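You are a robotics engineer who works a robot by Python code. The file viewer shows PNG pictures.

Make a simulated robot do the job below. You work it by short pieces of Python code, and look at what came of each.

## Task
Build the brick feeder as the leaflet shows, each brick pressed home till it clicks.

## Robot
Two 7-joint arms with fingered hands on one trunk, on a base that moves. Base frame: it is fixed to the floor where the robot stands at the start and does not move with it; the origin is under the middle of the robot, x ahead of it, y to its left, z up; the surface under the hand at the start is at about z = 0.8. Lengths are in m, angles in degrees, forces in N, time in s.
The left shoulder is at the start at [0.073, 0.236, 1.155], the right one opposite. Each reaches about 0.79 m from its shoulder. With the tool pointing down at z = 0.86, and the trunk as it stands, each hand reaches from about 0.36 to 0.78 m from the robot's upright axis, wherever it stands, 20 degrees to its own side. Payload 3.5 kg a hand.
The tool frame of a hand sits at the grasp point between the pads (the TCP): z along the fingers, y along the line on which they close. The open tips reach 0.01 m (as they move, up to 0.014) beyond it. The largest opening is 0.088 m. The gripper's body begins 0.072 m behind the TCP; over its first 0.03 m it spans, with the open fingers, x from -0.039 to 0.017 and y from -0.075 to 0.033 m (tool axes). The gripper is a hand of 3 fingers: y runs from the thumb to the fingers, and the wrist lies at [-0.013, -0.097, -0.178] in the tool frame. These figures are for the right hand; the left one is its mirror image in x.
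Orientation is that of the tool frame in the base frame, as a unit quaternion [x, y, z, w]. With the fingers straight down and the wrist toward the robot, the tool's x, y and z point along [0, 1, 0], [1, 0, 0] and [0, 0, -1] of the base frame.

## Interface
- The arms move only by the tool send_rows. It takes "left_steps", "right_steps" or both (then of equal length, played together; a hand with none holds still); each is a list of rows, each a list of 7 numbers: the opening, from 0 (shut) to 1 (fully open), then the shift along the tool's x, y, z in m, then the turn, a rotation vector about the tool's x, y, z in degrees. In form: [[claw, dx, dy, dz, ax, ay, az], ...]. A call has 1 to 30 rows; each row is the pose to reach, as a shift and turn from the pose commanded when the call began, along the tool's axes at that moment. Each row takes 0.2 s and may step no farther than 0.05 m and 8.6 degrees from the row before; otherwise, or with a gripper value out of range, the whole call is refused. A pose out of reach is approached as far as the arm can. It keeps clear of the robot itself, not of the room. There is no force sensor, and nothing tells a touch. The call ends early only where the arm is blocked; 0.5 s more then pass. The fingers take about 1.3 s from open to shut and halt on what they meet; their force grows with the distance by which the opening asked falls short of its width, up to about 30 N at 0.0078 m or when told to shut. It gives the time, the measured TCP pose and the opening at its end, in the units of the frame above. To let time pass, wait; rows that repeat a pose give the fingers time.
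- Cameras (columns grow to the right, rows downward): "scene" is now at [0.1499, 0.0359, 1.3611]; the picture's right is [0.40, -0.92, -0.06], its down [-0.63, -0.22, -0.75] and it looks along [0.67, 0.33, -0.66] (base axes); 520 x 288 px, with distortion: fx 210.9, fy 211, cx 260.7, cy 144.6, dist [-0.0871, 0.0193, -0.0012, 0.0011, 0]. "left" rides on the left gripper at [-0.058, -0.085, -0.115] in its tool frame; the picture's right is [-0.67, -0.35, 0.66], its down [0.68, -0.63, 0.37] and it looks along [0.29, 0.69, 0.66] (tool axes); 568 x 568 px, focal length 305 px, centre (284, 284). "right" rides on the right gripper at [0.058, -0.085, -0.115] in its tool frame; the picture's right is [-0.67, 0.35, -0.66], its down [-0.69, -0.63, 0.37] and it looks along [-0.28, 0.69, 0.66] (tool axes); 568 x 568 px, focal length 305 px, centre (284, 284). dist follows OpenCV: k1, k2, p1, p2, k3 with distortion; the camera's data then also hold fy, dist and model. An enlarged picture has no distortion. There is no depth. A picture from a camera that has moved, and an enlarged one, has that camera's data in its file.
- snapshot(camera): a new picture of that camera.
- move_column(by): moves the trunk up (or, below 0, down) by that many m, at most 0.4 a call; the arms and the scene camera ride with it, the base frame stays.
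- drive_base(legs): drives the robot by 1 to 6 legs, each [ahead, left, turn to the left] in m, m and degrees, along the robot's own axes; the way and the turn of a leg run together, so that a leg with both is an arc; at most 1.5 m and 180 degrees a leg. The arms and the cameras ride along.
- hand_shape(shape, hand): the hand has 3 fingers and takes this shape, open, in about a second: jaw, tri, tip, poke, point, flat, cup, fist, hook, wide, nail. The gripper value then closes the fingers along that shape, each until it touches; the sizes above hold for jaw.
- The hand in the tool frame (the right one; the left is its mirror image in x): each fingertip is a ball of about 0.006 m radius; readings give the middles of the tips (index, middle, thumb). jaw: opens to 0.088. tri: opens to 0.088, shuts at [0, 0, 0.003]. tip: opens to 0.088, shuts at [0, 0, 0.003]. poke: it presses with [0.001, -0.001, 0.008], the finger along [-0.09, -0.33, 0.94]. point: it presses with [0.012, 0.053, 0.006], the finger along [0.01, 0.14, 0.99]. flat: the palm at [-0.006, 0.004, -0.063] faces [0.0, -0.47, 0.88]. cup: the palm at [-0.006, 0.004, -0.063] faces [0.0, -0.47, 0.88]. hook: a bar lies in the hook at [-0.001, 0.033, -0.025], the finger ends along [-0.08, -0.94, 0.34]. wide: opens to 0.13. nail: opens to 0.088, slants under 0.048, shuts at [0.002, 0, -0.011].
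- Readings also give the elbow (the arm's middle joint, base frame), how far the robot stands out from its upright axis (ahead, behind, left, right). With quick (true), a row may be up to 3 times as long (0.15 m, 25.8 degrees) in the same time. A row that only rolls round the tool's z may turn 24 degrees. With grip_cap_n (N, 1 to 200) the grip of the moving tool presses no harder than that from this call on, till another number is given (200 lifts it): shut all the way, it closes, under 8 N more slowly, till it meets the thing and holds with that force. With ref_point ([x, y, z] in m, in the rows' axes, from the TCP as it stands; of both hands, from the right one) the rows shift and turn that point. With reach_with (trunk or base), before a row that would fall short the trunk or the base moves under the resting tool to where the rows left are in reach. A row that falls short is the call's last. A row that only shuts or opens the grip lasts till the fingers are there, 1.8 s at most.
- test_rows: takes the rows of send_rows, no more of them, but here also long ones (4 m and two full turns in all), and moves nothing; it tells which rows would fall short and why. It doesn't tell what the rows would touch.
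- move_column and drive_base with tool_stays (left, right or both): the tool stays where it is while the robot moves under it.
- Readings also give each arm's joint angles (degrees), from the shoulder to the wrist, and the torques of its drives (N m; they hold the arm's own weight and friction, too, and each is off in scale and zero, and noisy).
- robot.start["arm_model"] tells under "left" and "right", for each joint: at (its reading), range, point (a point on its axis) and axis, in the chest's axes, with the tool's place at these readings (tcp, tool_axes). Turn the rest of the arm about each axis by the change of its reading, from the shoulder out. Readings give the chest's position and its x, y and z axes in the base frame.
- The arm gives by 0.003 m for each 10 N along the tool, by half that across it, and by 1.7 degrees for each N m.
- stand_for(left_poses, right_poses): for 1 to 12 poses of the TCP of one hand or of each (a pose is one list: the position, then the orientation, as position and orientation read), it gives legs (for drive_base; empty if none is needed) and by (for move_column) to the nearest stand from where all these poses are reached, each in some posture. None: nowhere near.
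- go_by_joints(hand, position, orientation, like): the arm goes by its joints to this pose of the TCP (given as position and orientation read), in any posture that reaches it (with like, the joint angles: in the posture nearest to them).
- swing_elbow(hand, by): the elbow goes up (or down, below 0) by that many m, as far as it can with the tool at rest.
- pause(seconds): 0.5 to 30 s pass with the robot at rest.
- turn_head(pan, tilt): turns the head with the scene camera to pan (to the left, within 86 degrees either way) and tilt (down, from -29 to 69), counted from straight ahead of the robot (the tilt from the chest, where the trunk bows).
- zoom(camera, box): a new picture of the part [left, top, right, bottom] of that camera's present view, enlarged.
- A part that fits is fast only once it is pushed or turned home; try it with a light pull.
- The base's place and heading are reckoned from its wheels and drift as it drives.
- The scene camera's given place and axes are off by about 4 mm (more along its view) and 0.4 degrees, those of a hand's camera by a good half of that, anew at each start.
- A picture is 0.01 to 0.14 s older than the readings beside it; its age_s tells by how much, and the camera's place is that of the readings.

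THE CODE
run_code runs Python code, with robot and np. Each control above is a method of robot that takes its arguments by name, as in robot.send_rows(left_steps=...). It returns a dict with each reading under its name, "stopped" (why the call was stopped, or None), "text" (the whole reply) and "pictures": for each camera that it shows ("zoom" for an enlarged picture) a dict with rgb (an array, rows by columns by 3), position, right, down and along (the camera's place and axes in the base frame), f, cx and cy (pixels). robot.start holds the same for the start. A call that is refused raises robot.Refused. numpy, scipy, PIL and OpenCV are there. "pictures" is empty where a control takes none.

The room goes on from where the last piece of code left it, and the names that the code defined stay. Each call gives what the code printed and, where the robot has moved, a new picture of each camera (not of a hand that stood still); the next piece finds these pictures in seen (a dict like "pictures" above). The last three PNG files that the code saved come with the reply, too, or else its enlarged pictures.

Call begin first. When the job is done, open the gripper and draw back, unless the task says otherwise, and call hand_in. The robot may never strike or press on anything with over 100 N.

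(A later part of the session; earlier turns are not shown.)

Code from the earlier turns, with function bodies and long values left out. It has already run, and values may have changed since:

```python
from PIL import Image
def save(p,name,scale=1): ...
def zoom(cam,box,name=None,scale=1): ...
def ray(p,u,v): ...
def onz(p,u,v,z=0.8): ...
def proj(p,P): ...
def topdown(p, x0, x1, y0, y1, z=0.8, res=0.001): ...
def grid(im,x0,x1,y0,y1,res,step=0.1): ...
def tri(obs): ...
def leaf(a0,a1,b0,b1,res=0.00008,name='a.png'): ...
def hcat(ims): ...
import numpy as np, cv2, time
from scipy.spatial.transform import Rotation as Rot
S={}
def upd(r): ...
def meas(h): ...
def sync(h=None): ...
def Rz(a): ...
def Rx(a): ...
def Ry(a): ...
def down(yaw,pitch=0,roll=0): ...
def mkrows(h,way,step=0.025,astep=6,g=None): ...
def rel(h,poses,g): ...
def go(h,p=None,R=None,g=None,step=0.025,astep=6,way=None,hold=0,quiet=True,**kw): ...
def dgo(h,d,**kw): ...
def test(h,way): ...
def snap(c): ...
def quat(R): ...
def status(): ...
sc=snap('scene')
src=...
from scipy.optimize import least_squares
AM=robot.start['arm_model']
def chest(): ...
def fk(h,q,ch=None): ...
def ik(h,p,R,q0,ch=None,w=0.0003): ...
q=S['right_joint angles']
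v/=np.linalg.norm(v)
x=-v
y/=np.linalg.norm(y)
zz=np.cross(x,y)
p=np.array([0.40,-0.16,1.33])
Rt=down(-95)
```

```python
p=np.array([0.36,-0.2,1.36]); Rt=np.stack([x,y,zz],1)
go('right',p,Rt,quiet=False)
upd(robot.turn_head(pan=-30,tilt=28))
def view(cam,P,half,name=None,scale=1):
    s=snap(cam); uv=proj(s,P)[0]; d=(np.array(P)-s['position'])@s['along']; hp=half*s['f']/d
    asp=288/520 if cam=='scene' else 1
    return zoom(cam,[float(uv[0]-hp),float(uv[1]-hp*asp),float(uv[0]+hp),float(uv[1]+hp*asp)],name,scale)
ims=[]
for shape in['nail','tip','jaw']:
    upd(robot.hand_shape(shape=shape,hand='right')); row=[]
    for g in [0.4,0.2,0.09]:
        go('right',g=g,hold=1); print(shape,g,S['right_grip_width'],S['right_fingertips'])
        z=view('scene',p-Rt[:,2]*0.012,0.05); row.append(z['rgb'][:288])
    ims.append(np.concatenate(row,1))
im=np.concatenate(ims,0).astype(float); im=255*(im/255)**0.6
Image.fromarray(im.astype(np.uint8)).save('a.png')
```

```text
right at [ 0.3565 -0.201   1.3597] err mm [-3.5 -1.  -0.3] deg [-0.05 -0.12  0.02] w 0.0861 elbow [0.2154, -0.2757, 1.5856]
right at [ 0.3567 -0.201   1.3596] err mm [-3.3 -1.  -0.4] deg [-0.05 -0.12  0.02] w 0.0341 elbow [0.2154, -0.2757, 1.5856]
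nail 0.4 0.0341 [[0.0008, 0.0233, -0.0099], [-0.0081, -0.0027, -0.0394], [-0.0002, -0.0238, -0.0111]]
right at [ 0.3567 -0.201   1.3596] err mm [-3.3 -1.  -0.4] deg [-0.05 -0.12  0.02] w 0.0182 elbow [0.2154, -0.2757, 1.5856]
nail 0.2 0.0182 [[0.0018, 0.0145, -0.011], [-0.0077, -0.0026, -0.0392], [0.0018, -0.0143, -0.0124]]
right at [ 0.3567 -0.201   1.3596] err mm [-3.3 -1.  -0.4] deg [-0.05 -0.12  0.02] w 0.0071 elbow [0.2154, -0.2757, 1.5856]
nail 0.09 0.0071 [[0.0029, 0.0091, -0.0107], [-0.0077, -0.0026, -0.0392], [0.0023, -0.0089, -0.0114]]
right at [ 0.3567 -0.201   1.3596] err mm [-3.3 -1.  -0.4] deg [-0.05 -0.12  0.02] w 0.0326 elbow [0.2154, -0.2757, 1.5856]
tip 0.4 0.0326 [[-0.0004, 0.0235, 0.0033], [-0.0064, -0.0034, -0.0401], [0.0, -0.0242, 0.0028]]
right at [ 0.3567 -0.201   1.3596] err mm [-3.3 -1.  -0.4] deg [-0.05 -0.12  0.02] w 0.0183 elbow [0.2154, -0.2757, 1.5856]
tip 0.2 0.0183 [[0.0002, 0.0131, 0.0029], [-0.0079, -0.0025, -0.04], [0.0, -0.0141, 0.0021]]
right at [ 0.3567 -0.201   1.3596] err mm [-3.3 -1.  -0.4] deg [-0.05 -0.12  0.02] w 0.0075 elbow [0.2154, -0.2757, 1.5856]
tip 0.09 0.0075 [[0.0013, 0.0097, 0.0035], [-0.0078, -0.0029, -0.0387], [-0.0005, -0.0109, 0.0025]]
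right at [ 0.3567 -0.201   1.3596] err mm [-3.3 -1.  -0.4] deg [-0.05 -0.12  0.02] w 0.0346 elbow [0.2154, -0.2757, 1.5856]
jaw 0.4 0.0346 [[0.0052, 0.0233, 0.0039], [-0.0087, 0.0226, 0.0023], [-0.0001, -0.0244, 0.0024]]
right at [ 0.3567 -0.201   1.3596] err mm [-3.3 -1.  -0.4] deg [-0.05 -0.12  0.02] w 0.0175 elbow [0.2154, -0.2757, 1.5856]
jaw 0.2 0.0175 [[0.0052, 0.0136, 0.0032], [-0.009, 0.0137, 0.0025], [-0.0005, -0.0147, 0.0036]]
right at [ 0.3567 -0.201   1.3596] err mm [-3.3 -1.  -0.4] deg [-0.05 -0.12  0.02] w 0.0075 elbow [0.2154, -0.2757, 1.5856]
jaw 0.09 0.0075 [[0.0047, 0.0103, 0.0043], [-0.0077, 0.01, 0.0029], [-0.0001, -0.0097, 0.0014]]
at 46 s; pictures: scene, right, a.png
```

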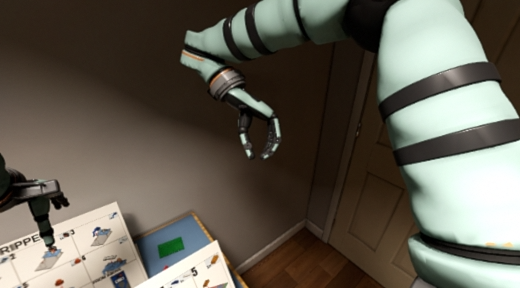

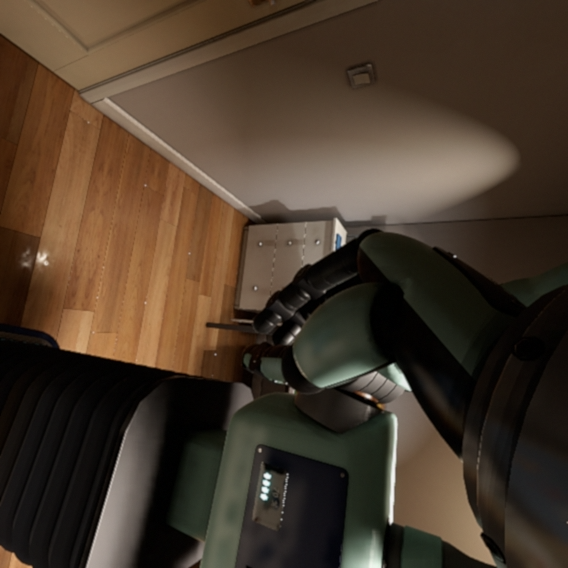

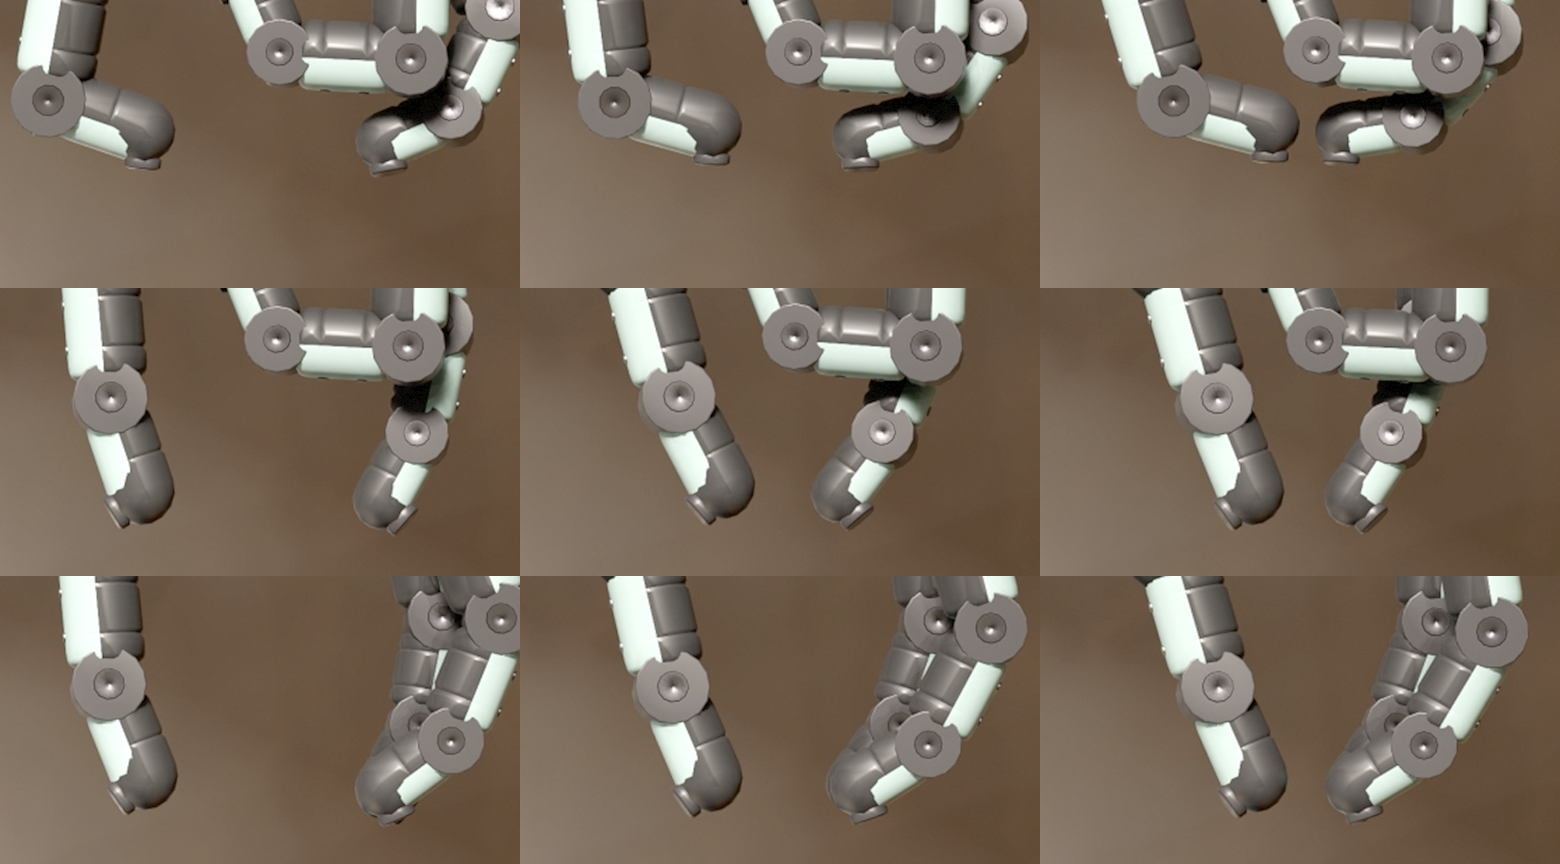

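```python
src=r'''
TH=9.0
def T2B(u,v,z=0.0): return Rz(TH)@np.array([u,v,z],float)
def B2T(p): return Rz(-TH)@np.array(p,float)
def basepose(): return S['robot x, y, heading']
def R2B(a,l,z):
    x,y,h=basepose(); return np.array([x,y,0])+Rz(h)@np.array([a,l,z],float)
def drive(u,v,hd,**kw):
    x,y,h=basepose(); t=T2B(u,v); d=Rz(-h)@(t-np.array([x,y,0])); turn=hd+TH-h
    legs=[]
    if np.linalg.norm(d)>0.004: legs.append([float(d[0]),float(d[1]),0.0])
    if abs(turn)>0.5: legs.append([0.0,0.0,float(turn)])
    if not legs: return
    r=upd(robot.drive_base(legs=legs,**kw)); sync()
    x,y,h=basepose(); print('base T',B2T([x,y,0])[:2],round(h-TH,1),r['stopped'])
def look(P):
    x,y,h=basepose(); s=snap('scene'); d=Rz(-h)@(np.array(P)-s['position'])
    ca=np.array(S['chest axes']); bow=np.degrees(np.arcsin(-ca[0][2]))
    pan=np.degrees(np.arctan2(d[1],d[0])); tilt=np.degrees(np.arctan2(-d[2],np.hypot(d[0],d[1])))-bow
    upd(robot.turn_head(pan=float(np.clip(pan,-85,85)),tilt=float(np.clip(tilt,-28,68))))
def topT(p,u0,u1,v0,v1,z=0.8,res=0.001):
    us=np.arange(u1,u0,-res); vs=np.arange(v1,v0,-res)
    U,V=np.meshgrid(us,vs,indexing='ij')
    uv=proj(p,np.stack([U.ravel(),V.ravel(),np.full(U.size,z)],1)@Rz(TH).T).astype(np.float32)
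    return cv2.remap(np.asarray(p['rgb']).astype(np.uint8),uv[:,0].reshape(U.shape),uv[:,1].reshape(U.shape),cv2.INTER_CUBIC)
def gam(im,g=0.7): return (255*(np.asarray(im)/255.)**g).astype(np.uint8)
'''
open('lib3.py','w').write(src); exec(src)
go('right',[0.44,-0.2,1.28],down(0),g=0.5)
go('left',[0.44,0.2,1.28],down(0),g=0.5)
drive(-0.05,0,0)
drive(-0.05,0.55,0)
look(T2B(0.5,0.52,0.8))
sc2=snap('scene'); save(sc2,'a.png',2.5); status()
```

```text
right at [ 0.4376 -0.2025  1.2812] err mm [-2.4 -2.5  1.2] deg [ 0.08 -0.08 -0.16] w 0.0436 elbow [0.176, -0.4506, 1.5054]
left at [0.4385 0.2003 1.2826] err mm [-1.5  0.3  2.6] deg [ 0.    0.16 -0.  ] w 0.0439 elbow [0.2151, 0.465, 1.4165]
base T [-0.0476  0.0029] 0.2 None
base T [-0.0505  0.5364] -0.3 None
clock 59.4
left_position [0.2723, 0.7906, 1.283]
left_elbow [0.0041, 1.0182, 1.413]
left_joint angles [87.2, 76.0, -60.1, 123.3, 107.0, -100.5, 99.6]
left_grip_width 0.0439
right_position [0.3312, 0.3917, 1.2807]
right_elbow [0.1071, 0.1087, 1.5039]
right_joint angles [122.9, 79.0, -104.8, 123.9, -118.2, 74.1, -127.9]
right_grip_width 0.0436
robot x, y, heading [-0.1309, 0.5248, 8.7]
chest position [-0.1558, 0.522, 1.3196]
stands out [0.495, 0.252, 0.529, 0.52]
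trunk travel left (down, up) [-0.395, 0.06]
at 59 s; pictures: scene, right, left, a.png
```

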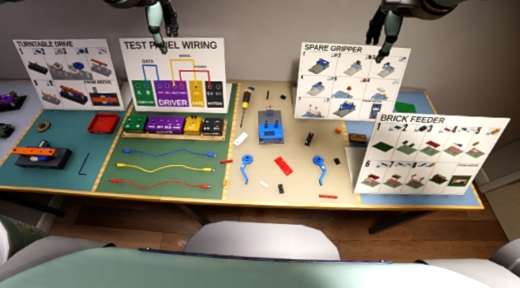

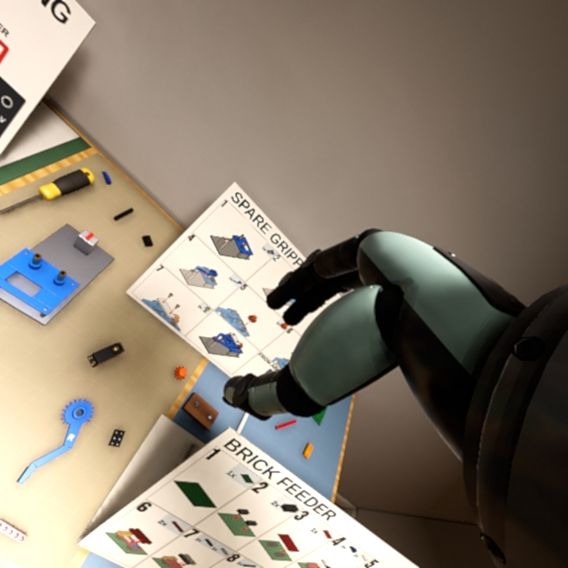

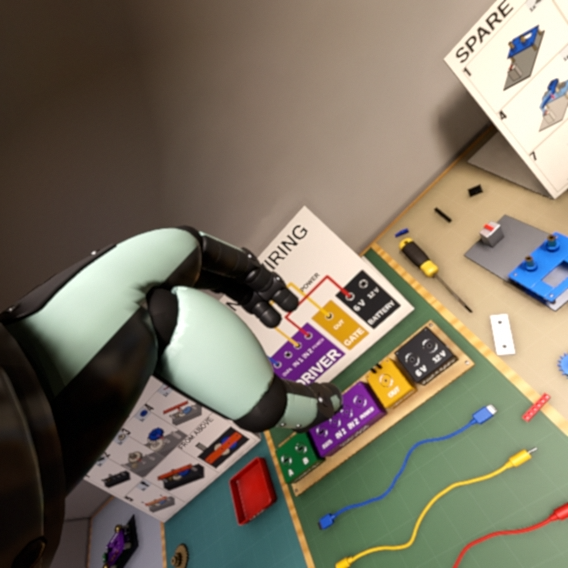

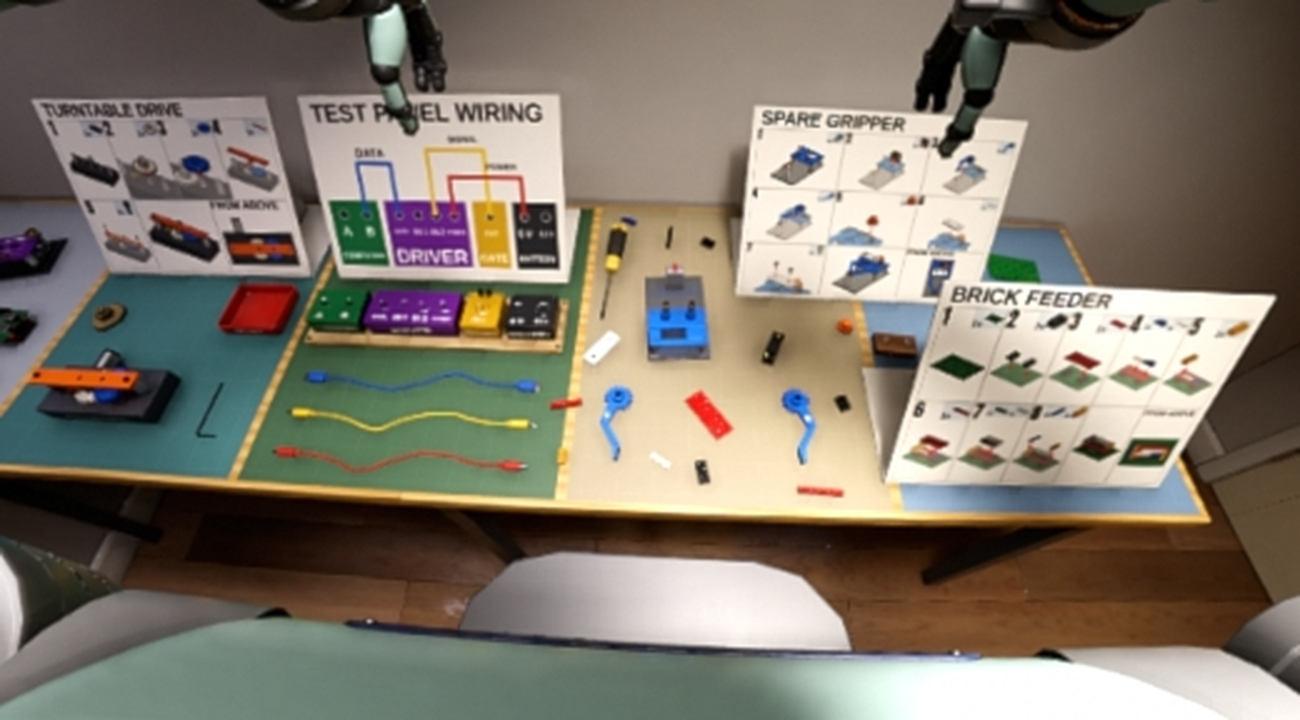

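```python
src=r'''
def zoomP(cam,P,s=None,pad=2):
    s=s or snap(cam); uv=proj(s,P); lo=uv.min(0)-pad; hi=uv.max(0)+pad
    H,W=s['rgb'].shape[:2]
    lo=np.maximum(lo,0); hi=np.minimum(hi,[W,H])
    return robot.zoom(camera=cam,box=[float(lo[0]),float(lo[1]),float(hi[0]),float(hi[1])])['pictures']['zoom']
def mosaic(cam,u0,u1,v0,v1,z=0.8,res=0.0005,tile=0.15):
    s=snap(cam); nu=int(np.ceil((u1-u0)/tile-1e-6)); nv=int(np.ceil((v1-v0)/tile-1e-6)); rows=[]
    H=int(round((u1-u0)/res)); W=int(round((v1-v0)/res)); out=np.zeros((H,W,3),np.uint8)
    for i in range(nu):
        for j in range(nv):
            r0,r1=H*i//nu,H*(i+1)//nu; c0,c1=W*j//nv,W*(j+1)//nv
            U,V=np.meshgrid(u1-res*np.arange(r0,r1),v1-res*np.arange(c0,c1),indexing='ij')
            P=np.stack([U.ravel(),V.ravel(),np.full(U.size,z)],1)@Rz(TH).T
            try: p=zoomP(cam,P[::37],s,4)
            except Exception as e: continue
            uv=proj(p,P).astype(np.float32)
            out[r0:r1,c0:c1]=cv2.remap(np.asarray(p['rgb']).astype(np.uint8),uv[:,0].reshape(U.shape),uv[:,1].reshape(U.shape),cv2.INTER_CUBIC)
    return out
'''
open('lib4.py','w').write(src); exec(src)
B=(0.2,0.85,0.18,0.78)
m=mosaic('scene',*B,z=0.803,res=0.0005,tile=0.17)
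Image.fromarray(grid(gam(m,0.85),*B,0.0005,0.05)).save('a.png')
```

```text
at 59 s; pictures: a.png
```

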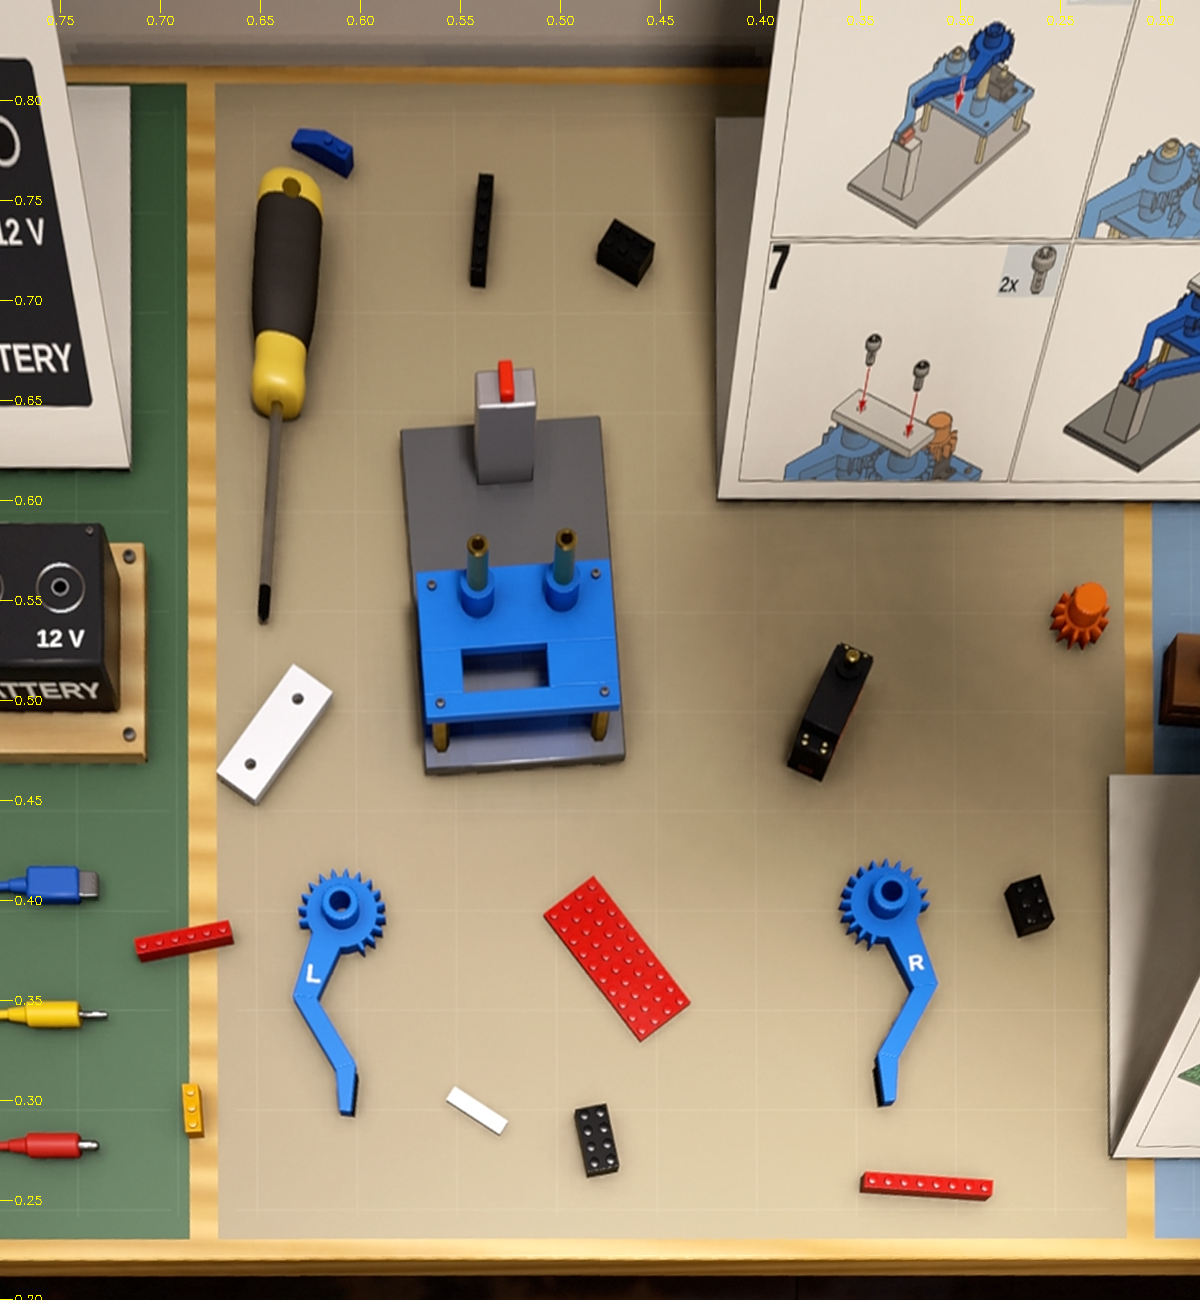

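```python
src=r'''
OBS={'BF':(0.275,0.425,-0.197,0.232),'SG':(0.602,0.752,-0.002,0.424),'TP':(0.616,0.766,0.715,1.14)}
OFF=np.zeros(3)  # odometry offset: T_true = B2T(p)-OFF
def body_pts(h,q,ch=None):
    p,R,pts=fk(h,q,ch); out=[]
    def cap(a,b,r,nm):
        for t in np.linspace(0,1,8): out.append((a+(b-a)*t,r,nm))
    cap(pts[1],pts[3],0.055,'upper'); cap(pts[3],pts[5],0.05,'fore'); out.append((pts[5],0.07,'wrist'))
    sx=1 if h=='right' else -1
    f=lambda x,y,z:p+R@np.array([sx*x,y,z])
    cap(pts[5],f(-0.01,-0.045,-0.11),0.045,'flange'); cap(f(-0.01,-0.045,-0.1),f(0,0.025,-0.075),0.028,'palm')
    w=S.get(h+'_grip_width',0.04)/2
    cap(f(0,0.03+w*.3,-0.07),f(0,w+0.018,-0.015),0.014,'fing'); cap(f(0,-0.04,-0.07),f(0,-w-0.018,-0.015),0.016,'thumb')
    out.append((f(0.058,-0.085,-0.115)+R@np.array([sx*0.003,-0.007,-0.007]),0.024,'cam'))
    return out
def clear(h,q=None,ch=None):
    q=S[h+'_joint angles'] if q is None else q; res={}
    for P,r,nm in body_pts(h,q,ch):
        u,v,z=B2T(P)-OFF
        for k,(u0,u1,v0,v1) in OBS.items():
            a=np.array([u0,0.8]); d=np.array([u1-u0,0.263]); t=np.clip((np.array([u,z])-a)@d/(d@d),0,1)
            dd=np.hypot(np.linalg.norm(np.array([u,z])-a-t*d),max(v0-v,v-v1,0))-r
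            if dd<res.get(k,(9,))[0]: res[k]=(round(float(dd),3),nm)
        dd=0.825-u-r
        if dd<res.get('wall',(9,))[0]: res['wall']=(round(float(dd),3),nm)
    return {k:v for k,v in res.items() if v[0]<0.15}
def plan(h,way,verbose=True,ch=None):
    q=np.array(S[h+'_joint angles']); worst={}; emax=0
    for p,R in mkrows(h,way,0.04,15):
        q,e=ik(h,p,R,q,ch); emax=max(emax,e)
        for k,v in clear(h,q,ch).items():
            if v[0]<worst.get(k,(9,))[0]: worst[k]=v
    if verbose: print('plan q',np.round(q),'err',round(emax,3),worst)
    return q,emax,worst

# ---------- brick models
PITCH=0.008; SR=0.0024; SH=0.0017
class Part:
    def __init__(s,name,nx,ny,h,col,studs=True,slope=False):
        s.name=name; s.nx=nx; s.ny=ny; s.h=h; s.col=col
        a=nx*PITCH/2-0.0001; b=ny*PITCH/2-0.0001; s.a=a; s.b=b
        prof=[(-a,0),(a,0),(a,h),(-a,h)] if not slope else [(-a,0),(a,0),(a,h),(0,h),(-a,0.0017)]
        n=len(prof); V=[(x,-b,z) for x,z in prof]+[(x,b,z) for x,z in prof]; s.V=np.array(V,float)
        s.planes=[(np.array([0,-1.,0]),b),(np.array([0,1.,0]),b)]; s.E=[]
        for i in range(n):
            j=(i+1)%n; d=np.array(prof[j])-np.array(prof[i]); nn=np.array([d[1],0,-d[0]]); nn=nn/np.linalg.norm(nn)
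            s.planes.append((nn,nn@s.V[i]))
            s.E+=[(i,j,0,2+i),(i+n,j+n,1,2+i),(i,i+n,2+i,2+(i-1)%n)]
        s.studs=np.array([((i-(nx-1)/2)*PITCH,(j-(ny-1)/2)*PITCH,h) for i in range(nx) for j in range(ny) if studs and (not slope or i>=2)]).reshape(-1,3)
    def hits(s,P,C):
        # do segments P->C (local) pass through the part
        D=C-P; t0=np.zeros(len(P)); t1=np.ones(len(P))
        for n,d in s.planes:
            num=(d-0.00008)-P@n; den=D@n
            with np.errstate(divide='ignore',invalid='ignore'): t=num/den
            t1=np.where(den>0,np.minimum(t1,t),t1); t0=np.where(den<0,np.maximum(t0,t),t0)
        hit=t0<t1
        if len(s.studs):
            for zz in (0.0002,0.0009,SH-0.0001):
                t=(s.h+zz-P[:,2])/D[:,2]; Q=P[:,:2]+D[:,:2]*t[:,None]
                dd=np.linalg.norm(Q[:,None]-s.studs[None,:,:2],axis=2).min(1)
                hit|=(t>0)&(dd<SR+0.0001)
        return hit
    def samples(s,C,ds=0.001,studs=True):
        P=[];Tn=[];K=[]
        fr=[(n@C-d)/np.linalg.norm(C)>0.03 for n,d in s.planes]
        for i,j,f,g in s.E:
            if fr[f] or fr[g]:
                A,B=s.V[i],s.V[j]; L=np.linalg.norm(B-A); m=max(2,int(L/ds))
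                bottom=abs(A[2])+abs(B[2])<1e-9
                for t in np.linspace(0.0007/L,1-0.0007/L,m): P.append(A+(B-A)*t); Tn.append((B-A)/L); K.append(3 if bottom else (1 if fr[f] and fr[g] else 0))
        if studs:
            for c in s.studs:
                for a in np.linspace(0,2*np.pi,12,endpoint=False):
                    P.append(c+[SR*np.cos(a),SR*np.sin(a),SH]); Tn.append([-np.sin(a),np.cos(a),0]); K.append(2)
        P=np.array(P); ok=~s.hits(P,C)
        return P[ok],np.array(Tn)[ok],np.array(K)[ok]
PARTS=dict(base=Part('base',12,8,0.0032,'g'),blkA=Part('blkA',3,2,0.0096,'k'),blkB=Part('blkB',3,2,0.0096,'k'),plate=Part('plate',10,4,0.0032,'r'),
 tile=Part('tile',4,1,0.0032,'w',studs=False),slope=Part('slope',4,1,0.0096,'b',slope=True),or24=Part('or24',4,2,0.0096,'o'),
 redA=Part('redA',8,1,0.0096,'r'),redB=Part('redB',8,1,0.0096,'r'),blk16=Part('blk16',6,1,0.0096,'k'),wh16=Part('wh16',6,1,0.0096,'w'),
 blue=Part('blue',4,1,0.0032,'b'),or13=Part('or13',3,1,0.0096,'o'))
def H(R,t):
    M=np.eye(4); M[:3,:3]=R; M[:3,3]=t; return M
def app(M,P): return np.asarray(P)@M[:3,:3].T+M[:3,3]
inv=np.linalg.inv
def camH(p): 
    R=np.stack([p['right'],p['down'],p['along']],1); U,_,Vt=np.linalg.svd(R); return H(U@Vt,p['position'])
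def setcam(p,M):
    p=dict(p); p['position']=M[:3,3].copy(); p['right'],p['down'],p['along']=M[:3,0].copy(),M[:3,1].copy(),M[:3,2].copy(); return p
def dH(x): return H(Rot.from_rotvec(x[3:6]).as_matrix(),x[:3])
def yawof(M): return np.degrees(np.arctan2(M[1,0],M[0,0]))
def desc(M):
    t=B2T(M[:3,3]); e=Rot.from_matrix(M[:3,:3]).as_euler('ZYX',degrees=True)
    return 'T(%.4f %.4f %.4f) yawT %.2f pitch %.2f roll %.2f'%(t[0],t[1],t[2],e[0]-TH,e[1],e[2])
'''
open('lib5.py','w').write(src); exec(src)
print(clear('right'),clear('left'))
upd(robot.move_column(by=-0.15)); sync(); status(); print(clear('right'),clear('left'))
upd(robot.hand_shape(shape='tip',hand='right'))
s=snap('right'); z=zoom('right',[100,100,200,200]); print({k:v for k,v in s.items() if k!='rgb'}); print({k:v for k,v in z.items() if k!='rgb'},z['rgb'].shape)
plan('right',[(T2B(0.40,0.47,0.93),down(TH))])
```

```text
{} {}
clock 61.8
left_position [0.2696, 0.7883, 1.1322]
left_elbow [0.0175, 1.0289, 1.2753]
left_joint angles [98.2, 82.6, -62.3, 130.1, 111.5, -100.7, 103.5]
left_grip_width 0.0439
right_position [0.3296, 0.3907, 1.1314]
right_elbow [0.1471, 0.0902, 1.2998]
right_joint angles [110.2, 85.0, -77.1, 130.7, -125.6, 92.3, -134.0]
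right_grip_width 0.0436
robot x, y, heading [-0.1309, 0.5248, 8.7]
chest position [-0.1246, 0.5262, 1.165]
stands out [0.494, 0.252, 0.538, 0.54]
trunk travel left (down, up) [-0.245, 0.21]
{'BF': (0.12, 'fing')} {}
{'position': array([0.2394, 0.4376, 1.2456]), 'right': array([ 0.445 , -0.6117,  0.6541]), 'down': array([-0.5203, -0.771 , -0.3672]), 'along': array([ 0.7289, -0.1769, -0.6614]), 'f': 304.9, 'cx': 284.0, 'cy': 284.0, 'age_s': 0.085}
{'position': array([0.2396, 0.4376, 1.2454]), 'right': array([ 0.4451, -0.6117,  0.654 ]), 'down': array([-0.5204, -0.771 , -0.3671]), 'along': array([ 0.7288, -0.1769, -0.6616]), 'f': 1731.8, 'cx': 1045.1, 'cy': 1045.1, 'age_s': 0.087} (568, 568, 3)
plan q [  93.   48.  -92.  123. -161.   93. -103.] err 0.0 {'BF': (0.121, 'fing')}
at 64 s; pictures: scene, right, left, 113_zoom.png
```

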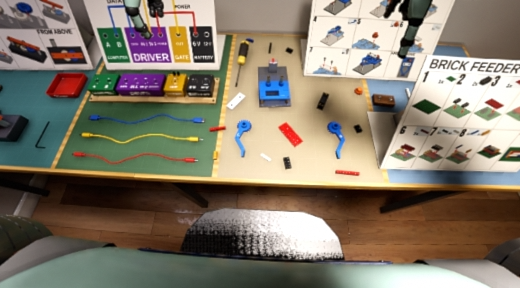

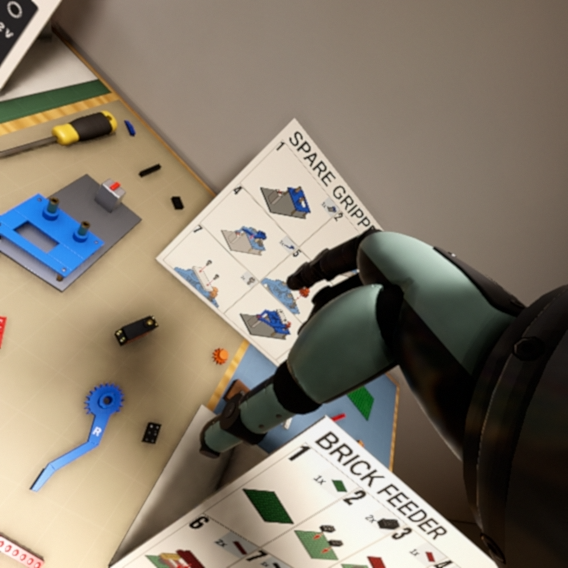

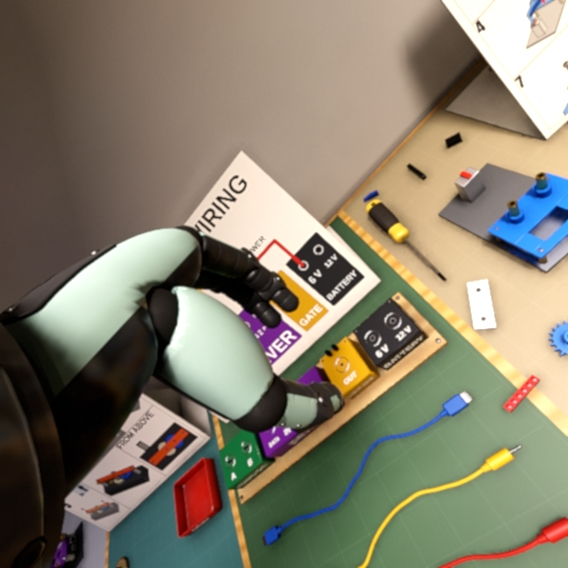

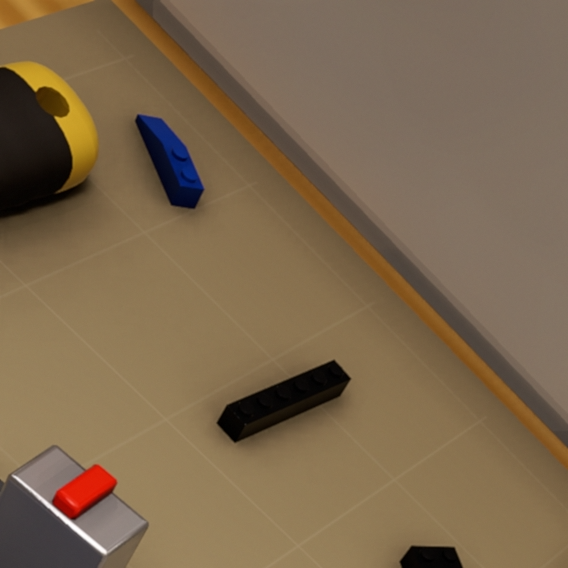

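```python
src=r'''
from scipy.ndimage import map_coordinates, gaussian_filter1d
DELTA={'left':np.eye(4),'right':np.eye(4),'scene':np.eye(4)}
def shot(cam,P,half,raw=False):
    s=snap(cam); s=setcam(s,camH(s)@DELTA[cam]); P=np.array(P,float)
    uv=proj(s,P)[0]; d=(P-s['position'])@s['along']; hp=max(half*s['f']/d,47.5 if cam!='scene' else 44)
    Hh,W=s['rgb'].shape[:2]; hq=hp*Hh/W; hp=min(hp,W/2); hq=min(hq,Hh/2)
    cx=np.clip(uv[0],hp,W-hp); cy=np.clip(uv[1],hq,Hh-hq)
    r=upd(robot.zoom(camera=cam,box=[float(cx-hp),float(cy-hq),float(cx+hp),float(cy+hq)])); p=dict(r['pictures']['zoom'])
    p['raw']=camH(p); p['cam']=cam; p['cx']-=0.5; p['cy']-=0.5
    p=setcam(p,p['raw']@DELTA[cam])
    if cam!='scene':
        p['tool']=p['raw']@inv(MOUNT[cam]); p['tips']=np.array(S[cam+'_fingertips']); p['shape']=S[cam+'_shape']
    p['f32']=cv2.GaussianBlur((np.asarray(p['rgb']).astype(np.float32)/255)**0.8*255,(0,0),0.8)
    return p
def segdist(P,C,A,B):
    # min distance between segments P->C and A->B (sampled along AB)
    D=C-P; L2=(D*D).sum(1); best=np.full(len(P),9.)
    for t in np.linspace(0,1,9):
        Q=A+(B-A)*t; s=np.clip(((Q-P)*D).sum(1)/L2,0,1); best=np.minimum(best,np.linalg.norm(P+D*s[:,None]-Q,axis=1))
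    return best
def handcaps(h,tool,tips,shape):
    sx=1 if h=='right' else -1; f=lambda v:app(tool,np.array(v,float)); caps=[]
    i,m,t=[np.array(x) for x in tips]
    nl=shape=='nail' and abs(t[1])<0.034
    jt=t+([0,-0.019,-0.005] if nl else [0,-0.008,-0.019]); ji=i+([0,0.015,-0.004] if nl else [0,0.008,-0.015])
    b=np.array([sx*0.001,-0.030+0.2*(t[1]+0.01),-0.045])
    caps=[(t,jt,0.0078),(jt,b,0.0095),(b+[0,0,-0.008],np.array([0,-0.04,-0.085]),0.0165),(i,ji,0.0075),(ji,np.array([sx*0.005,0.035,-0.06]),0.009)]
    if shape in('jaw','tri'): caps+=[(m,m+[0,0.014,-0.01],0.0075),(m+[0,0.014,-0.01],np.array([-sx*0.01,0.035,-0.06]),0.009)]
    else: caps+=[(m+[0,0,0.005],m+[0,0.028,0.007],0.009)]
    return [(f(a),f(b),r) for a,b,r in caps]
def visible(p,part,M,others=(),caps=None,studs=True,ds=0.001):
    C=np.array(p['position']); Pl,Tl,K=part.samples(app(inv(M),C),ds,studs); P=app(M,Pl); ok=np.ones(len(P),bool)
    for o,Mo in others:
        if o is part: continue
        Mi=inv(Mo); ok&=~o.hits(app(Mi,P),app(Mi,C))
    if caps is None: caps=handcaps(p['cam'],p['tool'],p['tips'],p['shape']) if 'tool' in p else []
    for A,B,r in list(caps)+list(p.get('xcaps',[])): ok&=segdist(P,C,A,B)>r
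    uv=proj(p,P); Hh,W=p['rgb'].shape[:2]; ok&=(uv[:,0]>4)&(uv[:,0]<W-5)&(uv[:,1]>4)&(uv[:,1]<Hh-5)
    return Pl[ok],Tl[ok],K[ok]
def search(p,Pl,Tl,K,M,rng):
    uv=proj(p,app(M,Pl)); t=proj(p,app(M,Pl+Tl*1e-4))-uv; t/=np.linalg.norm(t,axis=1)[:,None]+1e-12; n=np.stack([-t[:,1],t[:,0]],1)
    s=np.arange(-rng-1.5,rng+1.51,0.5); prof=0
    for o in (-1.5,0,1.5):
        X=uv[:,None]+n[:,None]*s[None,:,None]+t[:,None]*o
        prof=prof+np.stack([map_coordinates(p['f32'][...,c],[X[...,1],X[...,0]],order=1,mode='nearest') for c in range(3)],2)/3
    g=np.linalg.norm(prof[:,2:]-prof[:,:-2],axis=2); s=s[1:-1]
    gw=g*np.exp(-0.5*(s/(0.9*rng))**2); k=np.clip(gw.argmax(1),1,len(s)-2); r=np.arange(len(k))
    a,b,c=g[r,k-1],g[r,k],g[r,k+1]; pk=(b>=a-0.3)&(b>=c-0.3)
    off=np.clip(0.5*(a-c)/np.minimum(a-2*b+c,-1e-6),-1,1)
    w=np.clip((b-1.2)/8,0,1)*pk*np.choose(K,[1,0.7,0.6,0.8])
    return uv+n*(s[k]+0.5*off)[:,None],n,w
def fit(obs,part,M0,dof='xyw',others=(),rngs=(10,6,4,3,2.5),prior=None,studs=True,ret=False):
    # obs: list of pictures; dof from x y z (world) r p (about world x,y) w (yaw); prior: dict dof->sigma
    if isinstance(obs,dict): obs=[obs]
    idx=['xyzrpw'.index(c) for c in dof]; x=np.zeros(6); sc=np.array([1e-3]*3+[0.02]*3)
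    def mk(x): return H(Rot.from_rotvec(x[3:]).as_matrix()@M0[:3,:3],M0[:3,3]+x[:3])
    for rng in rngs:
        M=mk(x); D=[]
        for p in obs:
            Pl,Tl,K=visible(p,part,M,others,studs=studs and rng<7)
            if len(Pl): D.append((p,Pl)+search(p,Pl,Tl,K,M,rng))
        def f(y):
            xx=x.copy(); xx[idx]=y*sc[idx]; Mm=mk(xx)
            return np.concatenate([((proj(p,app(Mm,Pl))-q)*n).sum(1) for p,Pl,q,n,w in D])
        W=np.concatenate([d[4] for d in D]); y=x[idx]/sc[idx]
        Pr=np.diag([0 if not prior or c not in prior else (3*sc[i]/prior[c])**2 for c,i in zip(dof,idx)])+1e-3*np.eye(len(idx))
        for it in range(8):
            r0=f(y); J=np.stack([(f(y+0.01*e)-r0)/0.01 for e in np.eye(len(y))],1)
            cs=max(rng/4,0.7)*(3 if it<2 else 1); ww=W/(1+(r0/cs)**2)**1.5
            A=J.T@(J*ww[:,None])+Pr; y=y-np.linalg.solve(A,J.T@(ww*r0)+Pr@y)
        x[idx]=y*sc[idx]
    r0=f(y); inl=(abs(r0)<1.5)&(W>0.1)
    info=dict(n=len(W),inl=int(inl.sum()),rms=round(float(np.sqrt(np.mean(r0[inl]**2))),2) if inl.any() else 9,sig=np.round(np.sqrt(np.diag(inv(A)))*2*sc[idx]*np.array([1e3]*3+[57.3]*3)[idx],2))
    return (mk(x),info,D) if ret else (mk(x),info)
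def score(p,part,M,others=(),vis=None):
    Pl,Tl,K=vis if vis is not None else visible(p,part,M,others,studs=False)
    uv=proj(p,app(M,Pl)); t=proj(p,app(M,Pl+Tl*1e-4))-uv; t/=np.linalg.norm(t,axis=1)[:,None]+1e-12; n=np.stack([-t[:,1],t[:,0]],1)
    if 'bl' not in p: p['bl']=cv2.GaussianBlur(p['f32'],(0,0),2.0)
    Hh,W=p['bl'].shape[:2]
    def sm(X): return p['bl'][np.clip(np.round(X[:,1]).astype(int),0,Hh-1),np.clip(np.round(X[:,0]).astype(int),0,W-1)]
    return np.minimum(np.linalg.norm(sm(uv+3*n)-sm(uv-3*n),axis=1),120).mean()
def coarse(p,part,M0,r=0.008,dy=8,others=(),st=0.0006):
    vis=visible(p,part,M0,others,studs=False,ds=0.002); best=(-1,M0)
    for a in np.arange(-dy,dy+0.1,2.0):
        R=Rz(a)@M0[:3,:3]
        for dx in np.arange(-r,r+1e-9,st):
            for dyy in np.arange(-r,r+1e-9,st):
                M=H(R,M0[:3,3]+[dx,dyy,0]); s=score(p,part,M,vis=vis)
                if s>best[0]: best=(s,M)
    return best[1]
def draw(p,items,scale=2,others=(),g=0.75,caps=True):
    im=cv2.resize(gam(p['rgb'],g),None,fx=scale,fy=scale,interpolation=cv2.INTER_CUBIC)
    for it in items:
        part,M=it[:2]; col=it[2] if len(it)>2 else (0,255,255)
        Pl,Tl,K=visible(p,part,M,list(others),caps=None if caps else [],ds=0.0008)
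        if not len(Pl): continue
        for u,v in (proj(p,app(M,Pl))+0.5)*scale-0.5: cv2.circle(im,(int(round(u*8)),int(round(v*8))),8,col,-1,cv2.LINE_AA,3)
    return im
def show(im,name='a.png'): Image.fromarray(im).save(name)
def onT(u,v,yaw,z=0.8): return H(Rz(yaw+TH),T2B(u,v,z))
'''
open('lib6.py','w').write(src); exec(src)
MOUNT={}
for h in['left','right']:
    r=upd(robot.snapshot(camera=h)); s=r['pictures'][h]; pm,Rm=meas(h); MOUNT[h]=inv(H(Rm,pm))@camH(s); print(MOUNT[h])
go('right',T2B(0.40,0.47,1.0),down(TH),g=0.3)
go('right',T2B(0.40,0.43,0.88),quiet=False)
p=shot('right',T2B(0.371,0.472,0.8),0.05)
t=time.time(); M=coarse(p,PARTS['plate'],onT(0.371,0.472,37),r=0.006,dy=4); print(time.time()-t,desc(M))
M,info=fit(p,PARTS['plate'],M,'xyzrpw'); print(time.time()-t,desc(M),info)
show(draw(p,[(PARTS['plate'],M)]))
```

```text
[[-0.6671  0.6874  0.2872 -0.0578]
 [-0.3484 -0.6287  0.6953 -0.0845]
 [ 0.6584  0.3638  0.6589 -0.1158]
 [ 0.      0.      0.      1.    ]]
[[-0.6705 -0.685  -0.2848  0.0589]
 [ 0.3497 -0.6304  0.693  -0.0833]
 [-0.6543  0.3651  0.6623 -0.1147]
 [ 0.      0.      0.      1.    ]]
right at [0.3237 0.5303 1.0001] err mm [2.1 3.5 0.1] deg [ 0.25 -0.06 -0.08] w 0.0258 elbow [0.2545, 0.224, 1.2494]
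right at [0.3299 0.4902 0.8803] err mm [2.1 2.9 0.3] deg [ 0.24  0.1  -0.08] w 0.0258 elbow [0.2599, 0.2169, 1.219]
0.9595797061920166 T(0.3697 0.4674 0.8000) yawT 37.00 pitch 0.00 roll 0.00
1.1711442470550537 T(0.3714 0.4675 0.7956) yawT 37.09 pitch 1.46 roll -1.35 {'n': 774, 'inl': 435, 'rms': 0.59, 'sig': array([0.09, 0.05, 0.3 , 0.39, 0.57, 0.13])}
at 71 s; pictures: scene, right, a.png
```

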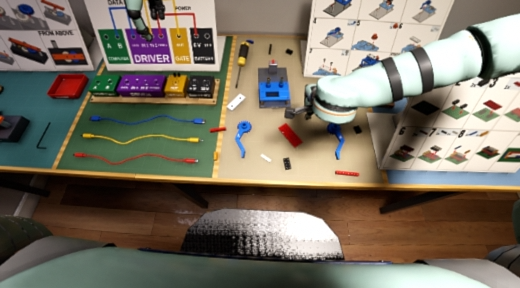

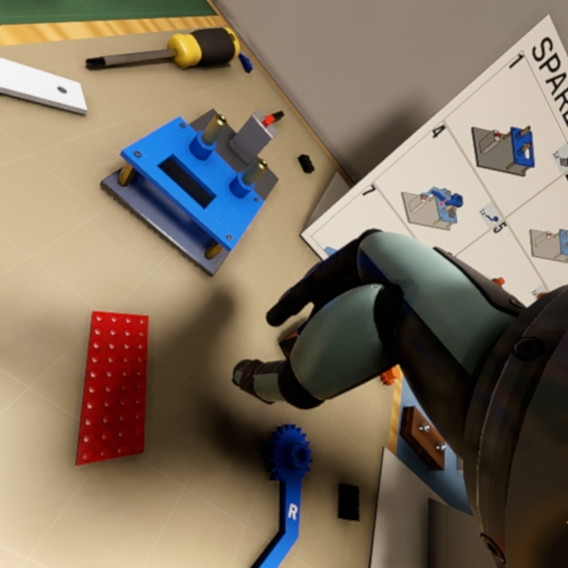

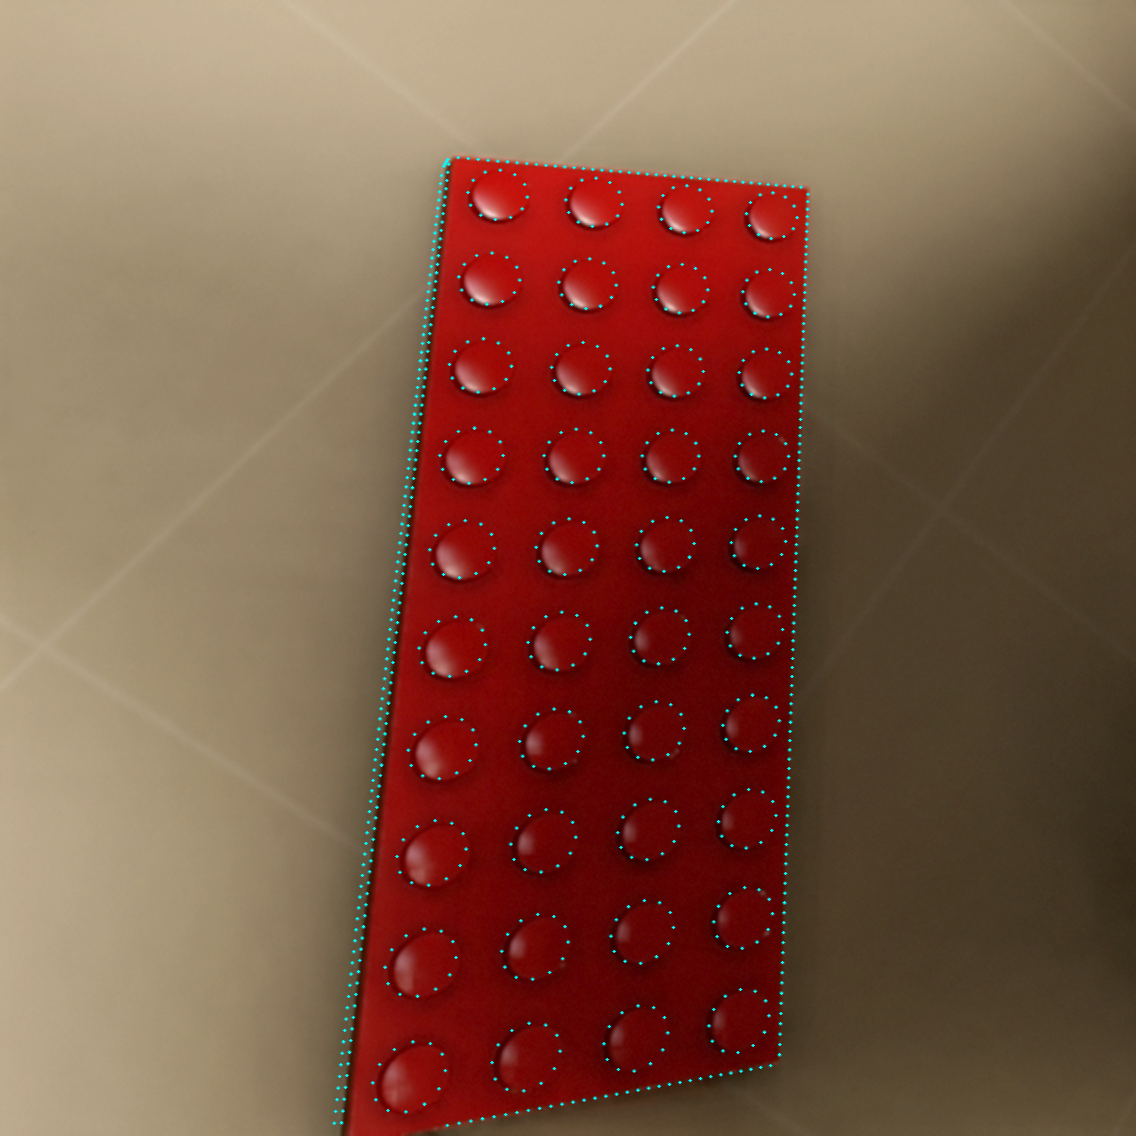

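```python
r=robot.snapshot(camera='right'); print(list(r.keys()), r['text'])
for i in range(4):
    r=upd(robot.pause(seconds=0.6)); s=snap('right'); pm,Rm=meas('right'); Mo=inv(H(Rm,pm))@camH(s)
    print(pm,S['right_orientation'],s['position'],s['along'],Mo[:3,3],S['robot x, y, heading'],S['chest position'],S['right_fingertips'])
M=onT(0.3714,0.4675,37.09,0.7956)
M,info=fit(p,PARTS['plate'],M,'xyzw',rngs=(4,3,2.5)); print(desc(M),info)
show(draw(p,[(PARTS['plate'],M)]))
```

```text
['stopped', 'text', 'taken', 'pictures'] taken
[0.33   0.4902 0.8805] [0.65, 0.76, 0.001, -0.001] [0.2379 0.5339 0.9955] [ 0.7294 -0.1718 -0.6621] [ 0.0578 -0.0842 -0.1149] [-0.1309, 0.5248, 8.7] [-0.1232, 0.5264, 1.1695] [[-0.0003, 0.0188, 0.0043], [-0.0064, -0.0027, -0.0394], [0.0001, -0.0206, 0.0019]]
[0.3299 0.4903 0.8806] [0.65, 0.76, 0.001, -0.001] [0.2378 0.5339 0.9955] [ 0.7294 -0.1718 -0.6621] [ 0.0577 -0.0842 -0.1148] [-0.1309, 0.5248, 8.7] [-0.1233, 0.5264, 1.1695] [[-0.0003, 0.0188, 0.0043], [-0.0064, -0.0027, -0.0394], [0.0001, -0.0206, 0.0019]]
[0.3299 0.4903 0.8806] [0.65, 0.76, 0.001, -0.001] [0.2378 0.5339 0.9955] [ 0.7294 -0.1718 -0.6621] [ 0.0577 -0.0842 -0.1148] [-0.1309, 0.5248, 8.7] [-0.1233, 0.5264, 1.1695] [[-0.0003, 0.0188, 0.0043], [-0.0064, -0.0027, -0.0394], [0.0001, -0.0206, 0.0019]]
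[0.3299 0.4903 0.8806] [0.65, 0.76, 0.001, -0.001] [0.2378 0.5339 0.9955] [ 0.7294 -0.1718 -0.6621] [ 0.0577 -0.0842 -0.1148] [-0.1309, 0.5248, 8.7] [-0.1233, 0.5264, 1.1695] [[-0.0003, 0.0188, 0.0043], [-0.0064, -0.0027, -0.0394], [0.0001, -0.0206, 0.0019]]
T(0.3719 0.4672 0.7943) yawT 37.50 pitch 0.00 roll 0.00 {'n': 774, 'inl': 530, 'rms': 0.65, 'sig': array([0.07, 0.04, 0.22, 0.06])}
at 73 s; pictures: scene, a.png
```

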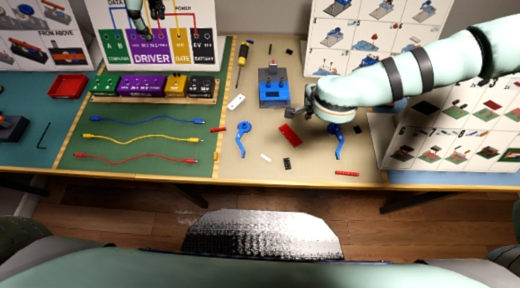

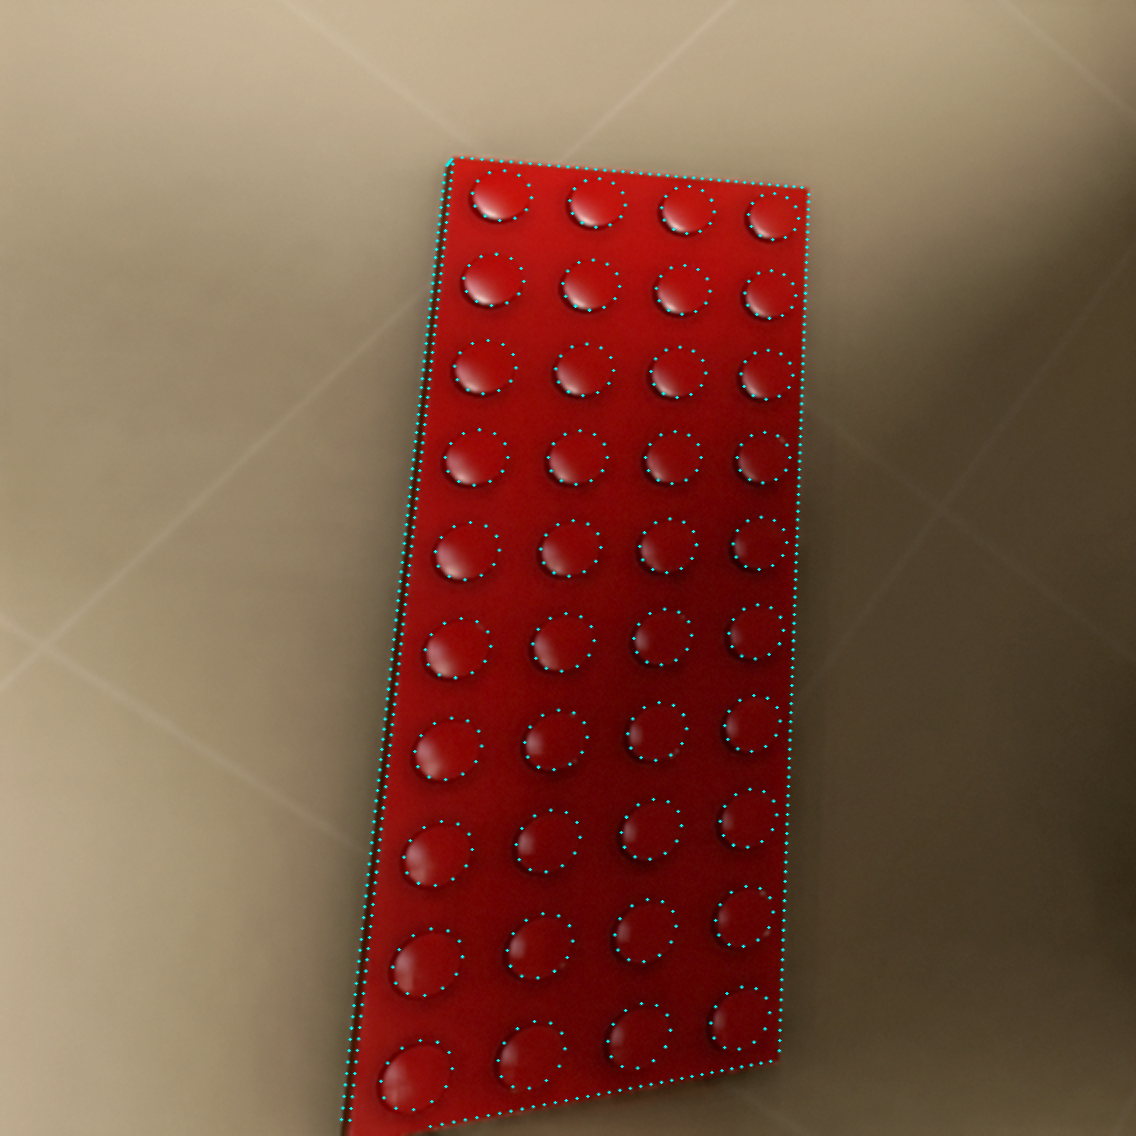

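```python
def rest(t=0.5): upd(robot.pause(seconds=t))
rest(); sync()
Mpl=M.copy(); c=Mpl[:3,3].copy()
views=[(0,0,0,(0.025,-0.02,0.055)),(0,0,0,(-0.01,-0.02,0.05)),(-30,0,0,(0.02,-0.03,0.06)),(-60,0,0,(0.0,-0.035,0.05)),(-85,0,0,(0.0,-0.035,0.06)),(-85,15,0,(0.0,-0.03,0.07)),(-50,0,18,(0.0,-0.035,0.06)),(-50,0,-18,(0.01,-0.03,0.06)),(-20,-15,0,(0.02,-0.03,0.06)),(0,18,0,(0.02,-0.03,0.07)),(20,0,0,(0.02,-0.01,0.06)),(0,0,0,(0.08,-0.06,0.12))]
way=[(c+T2B(*d),down(TH+y,pi,ro)) for y,pi,ro,d in views]
plan('right',way)
print(test('right',way))
```

```text
plan q [ 104.   54. -111.  116. -151.   66.  -94.] err 0.024 {'BF': (0.103, 'fore')}
right hand would fall short: row 2 (row 2: joint 5 at its end (1 is at the shoulder); short by 0.008 m and 0.0 degrees; another posture of the arm reaches the last pose; with reach_with the robot looks for a place from which the rows are in reach)
right fingertips at the last pose, as now bent (base frame): [[0.401, 0.475, 0.91], [0.381, 0.465, 0.953], [0.363, 0.469, 0.912]]
at 74 s; pictures: scene
```

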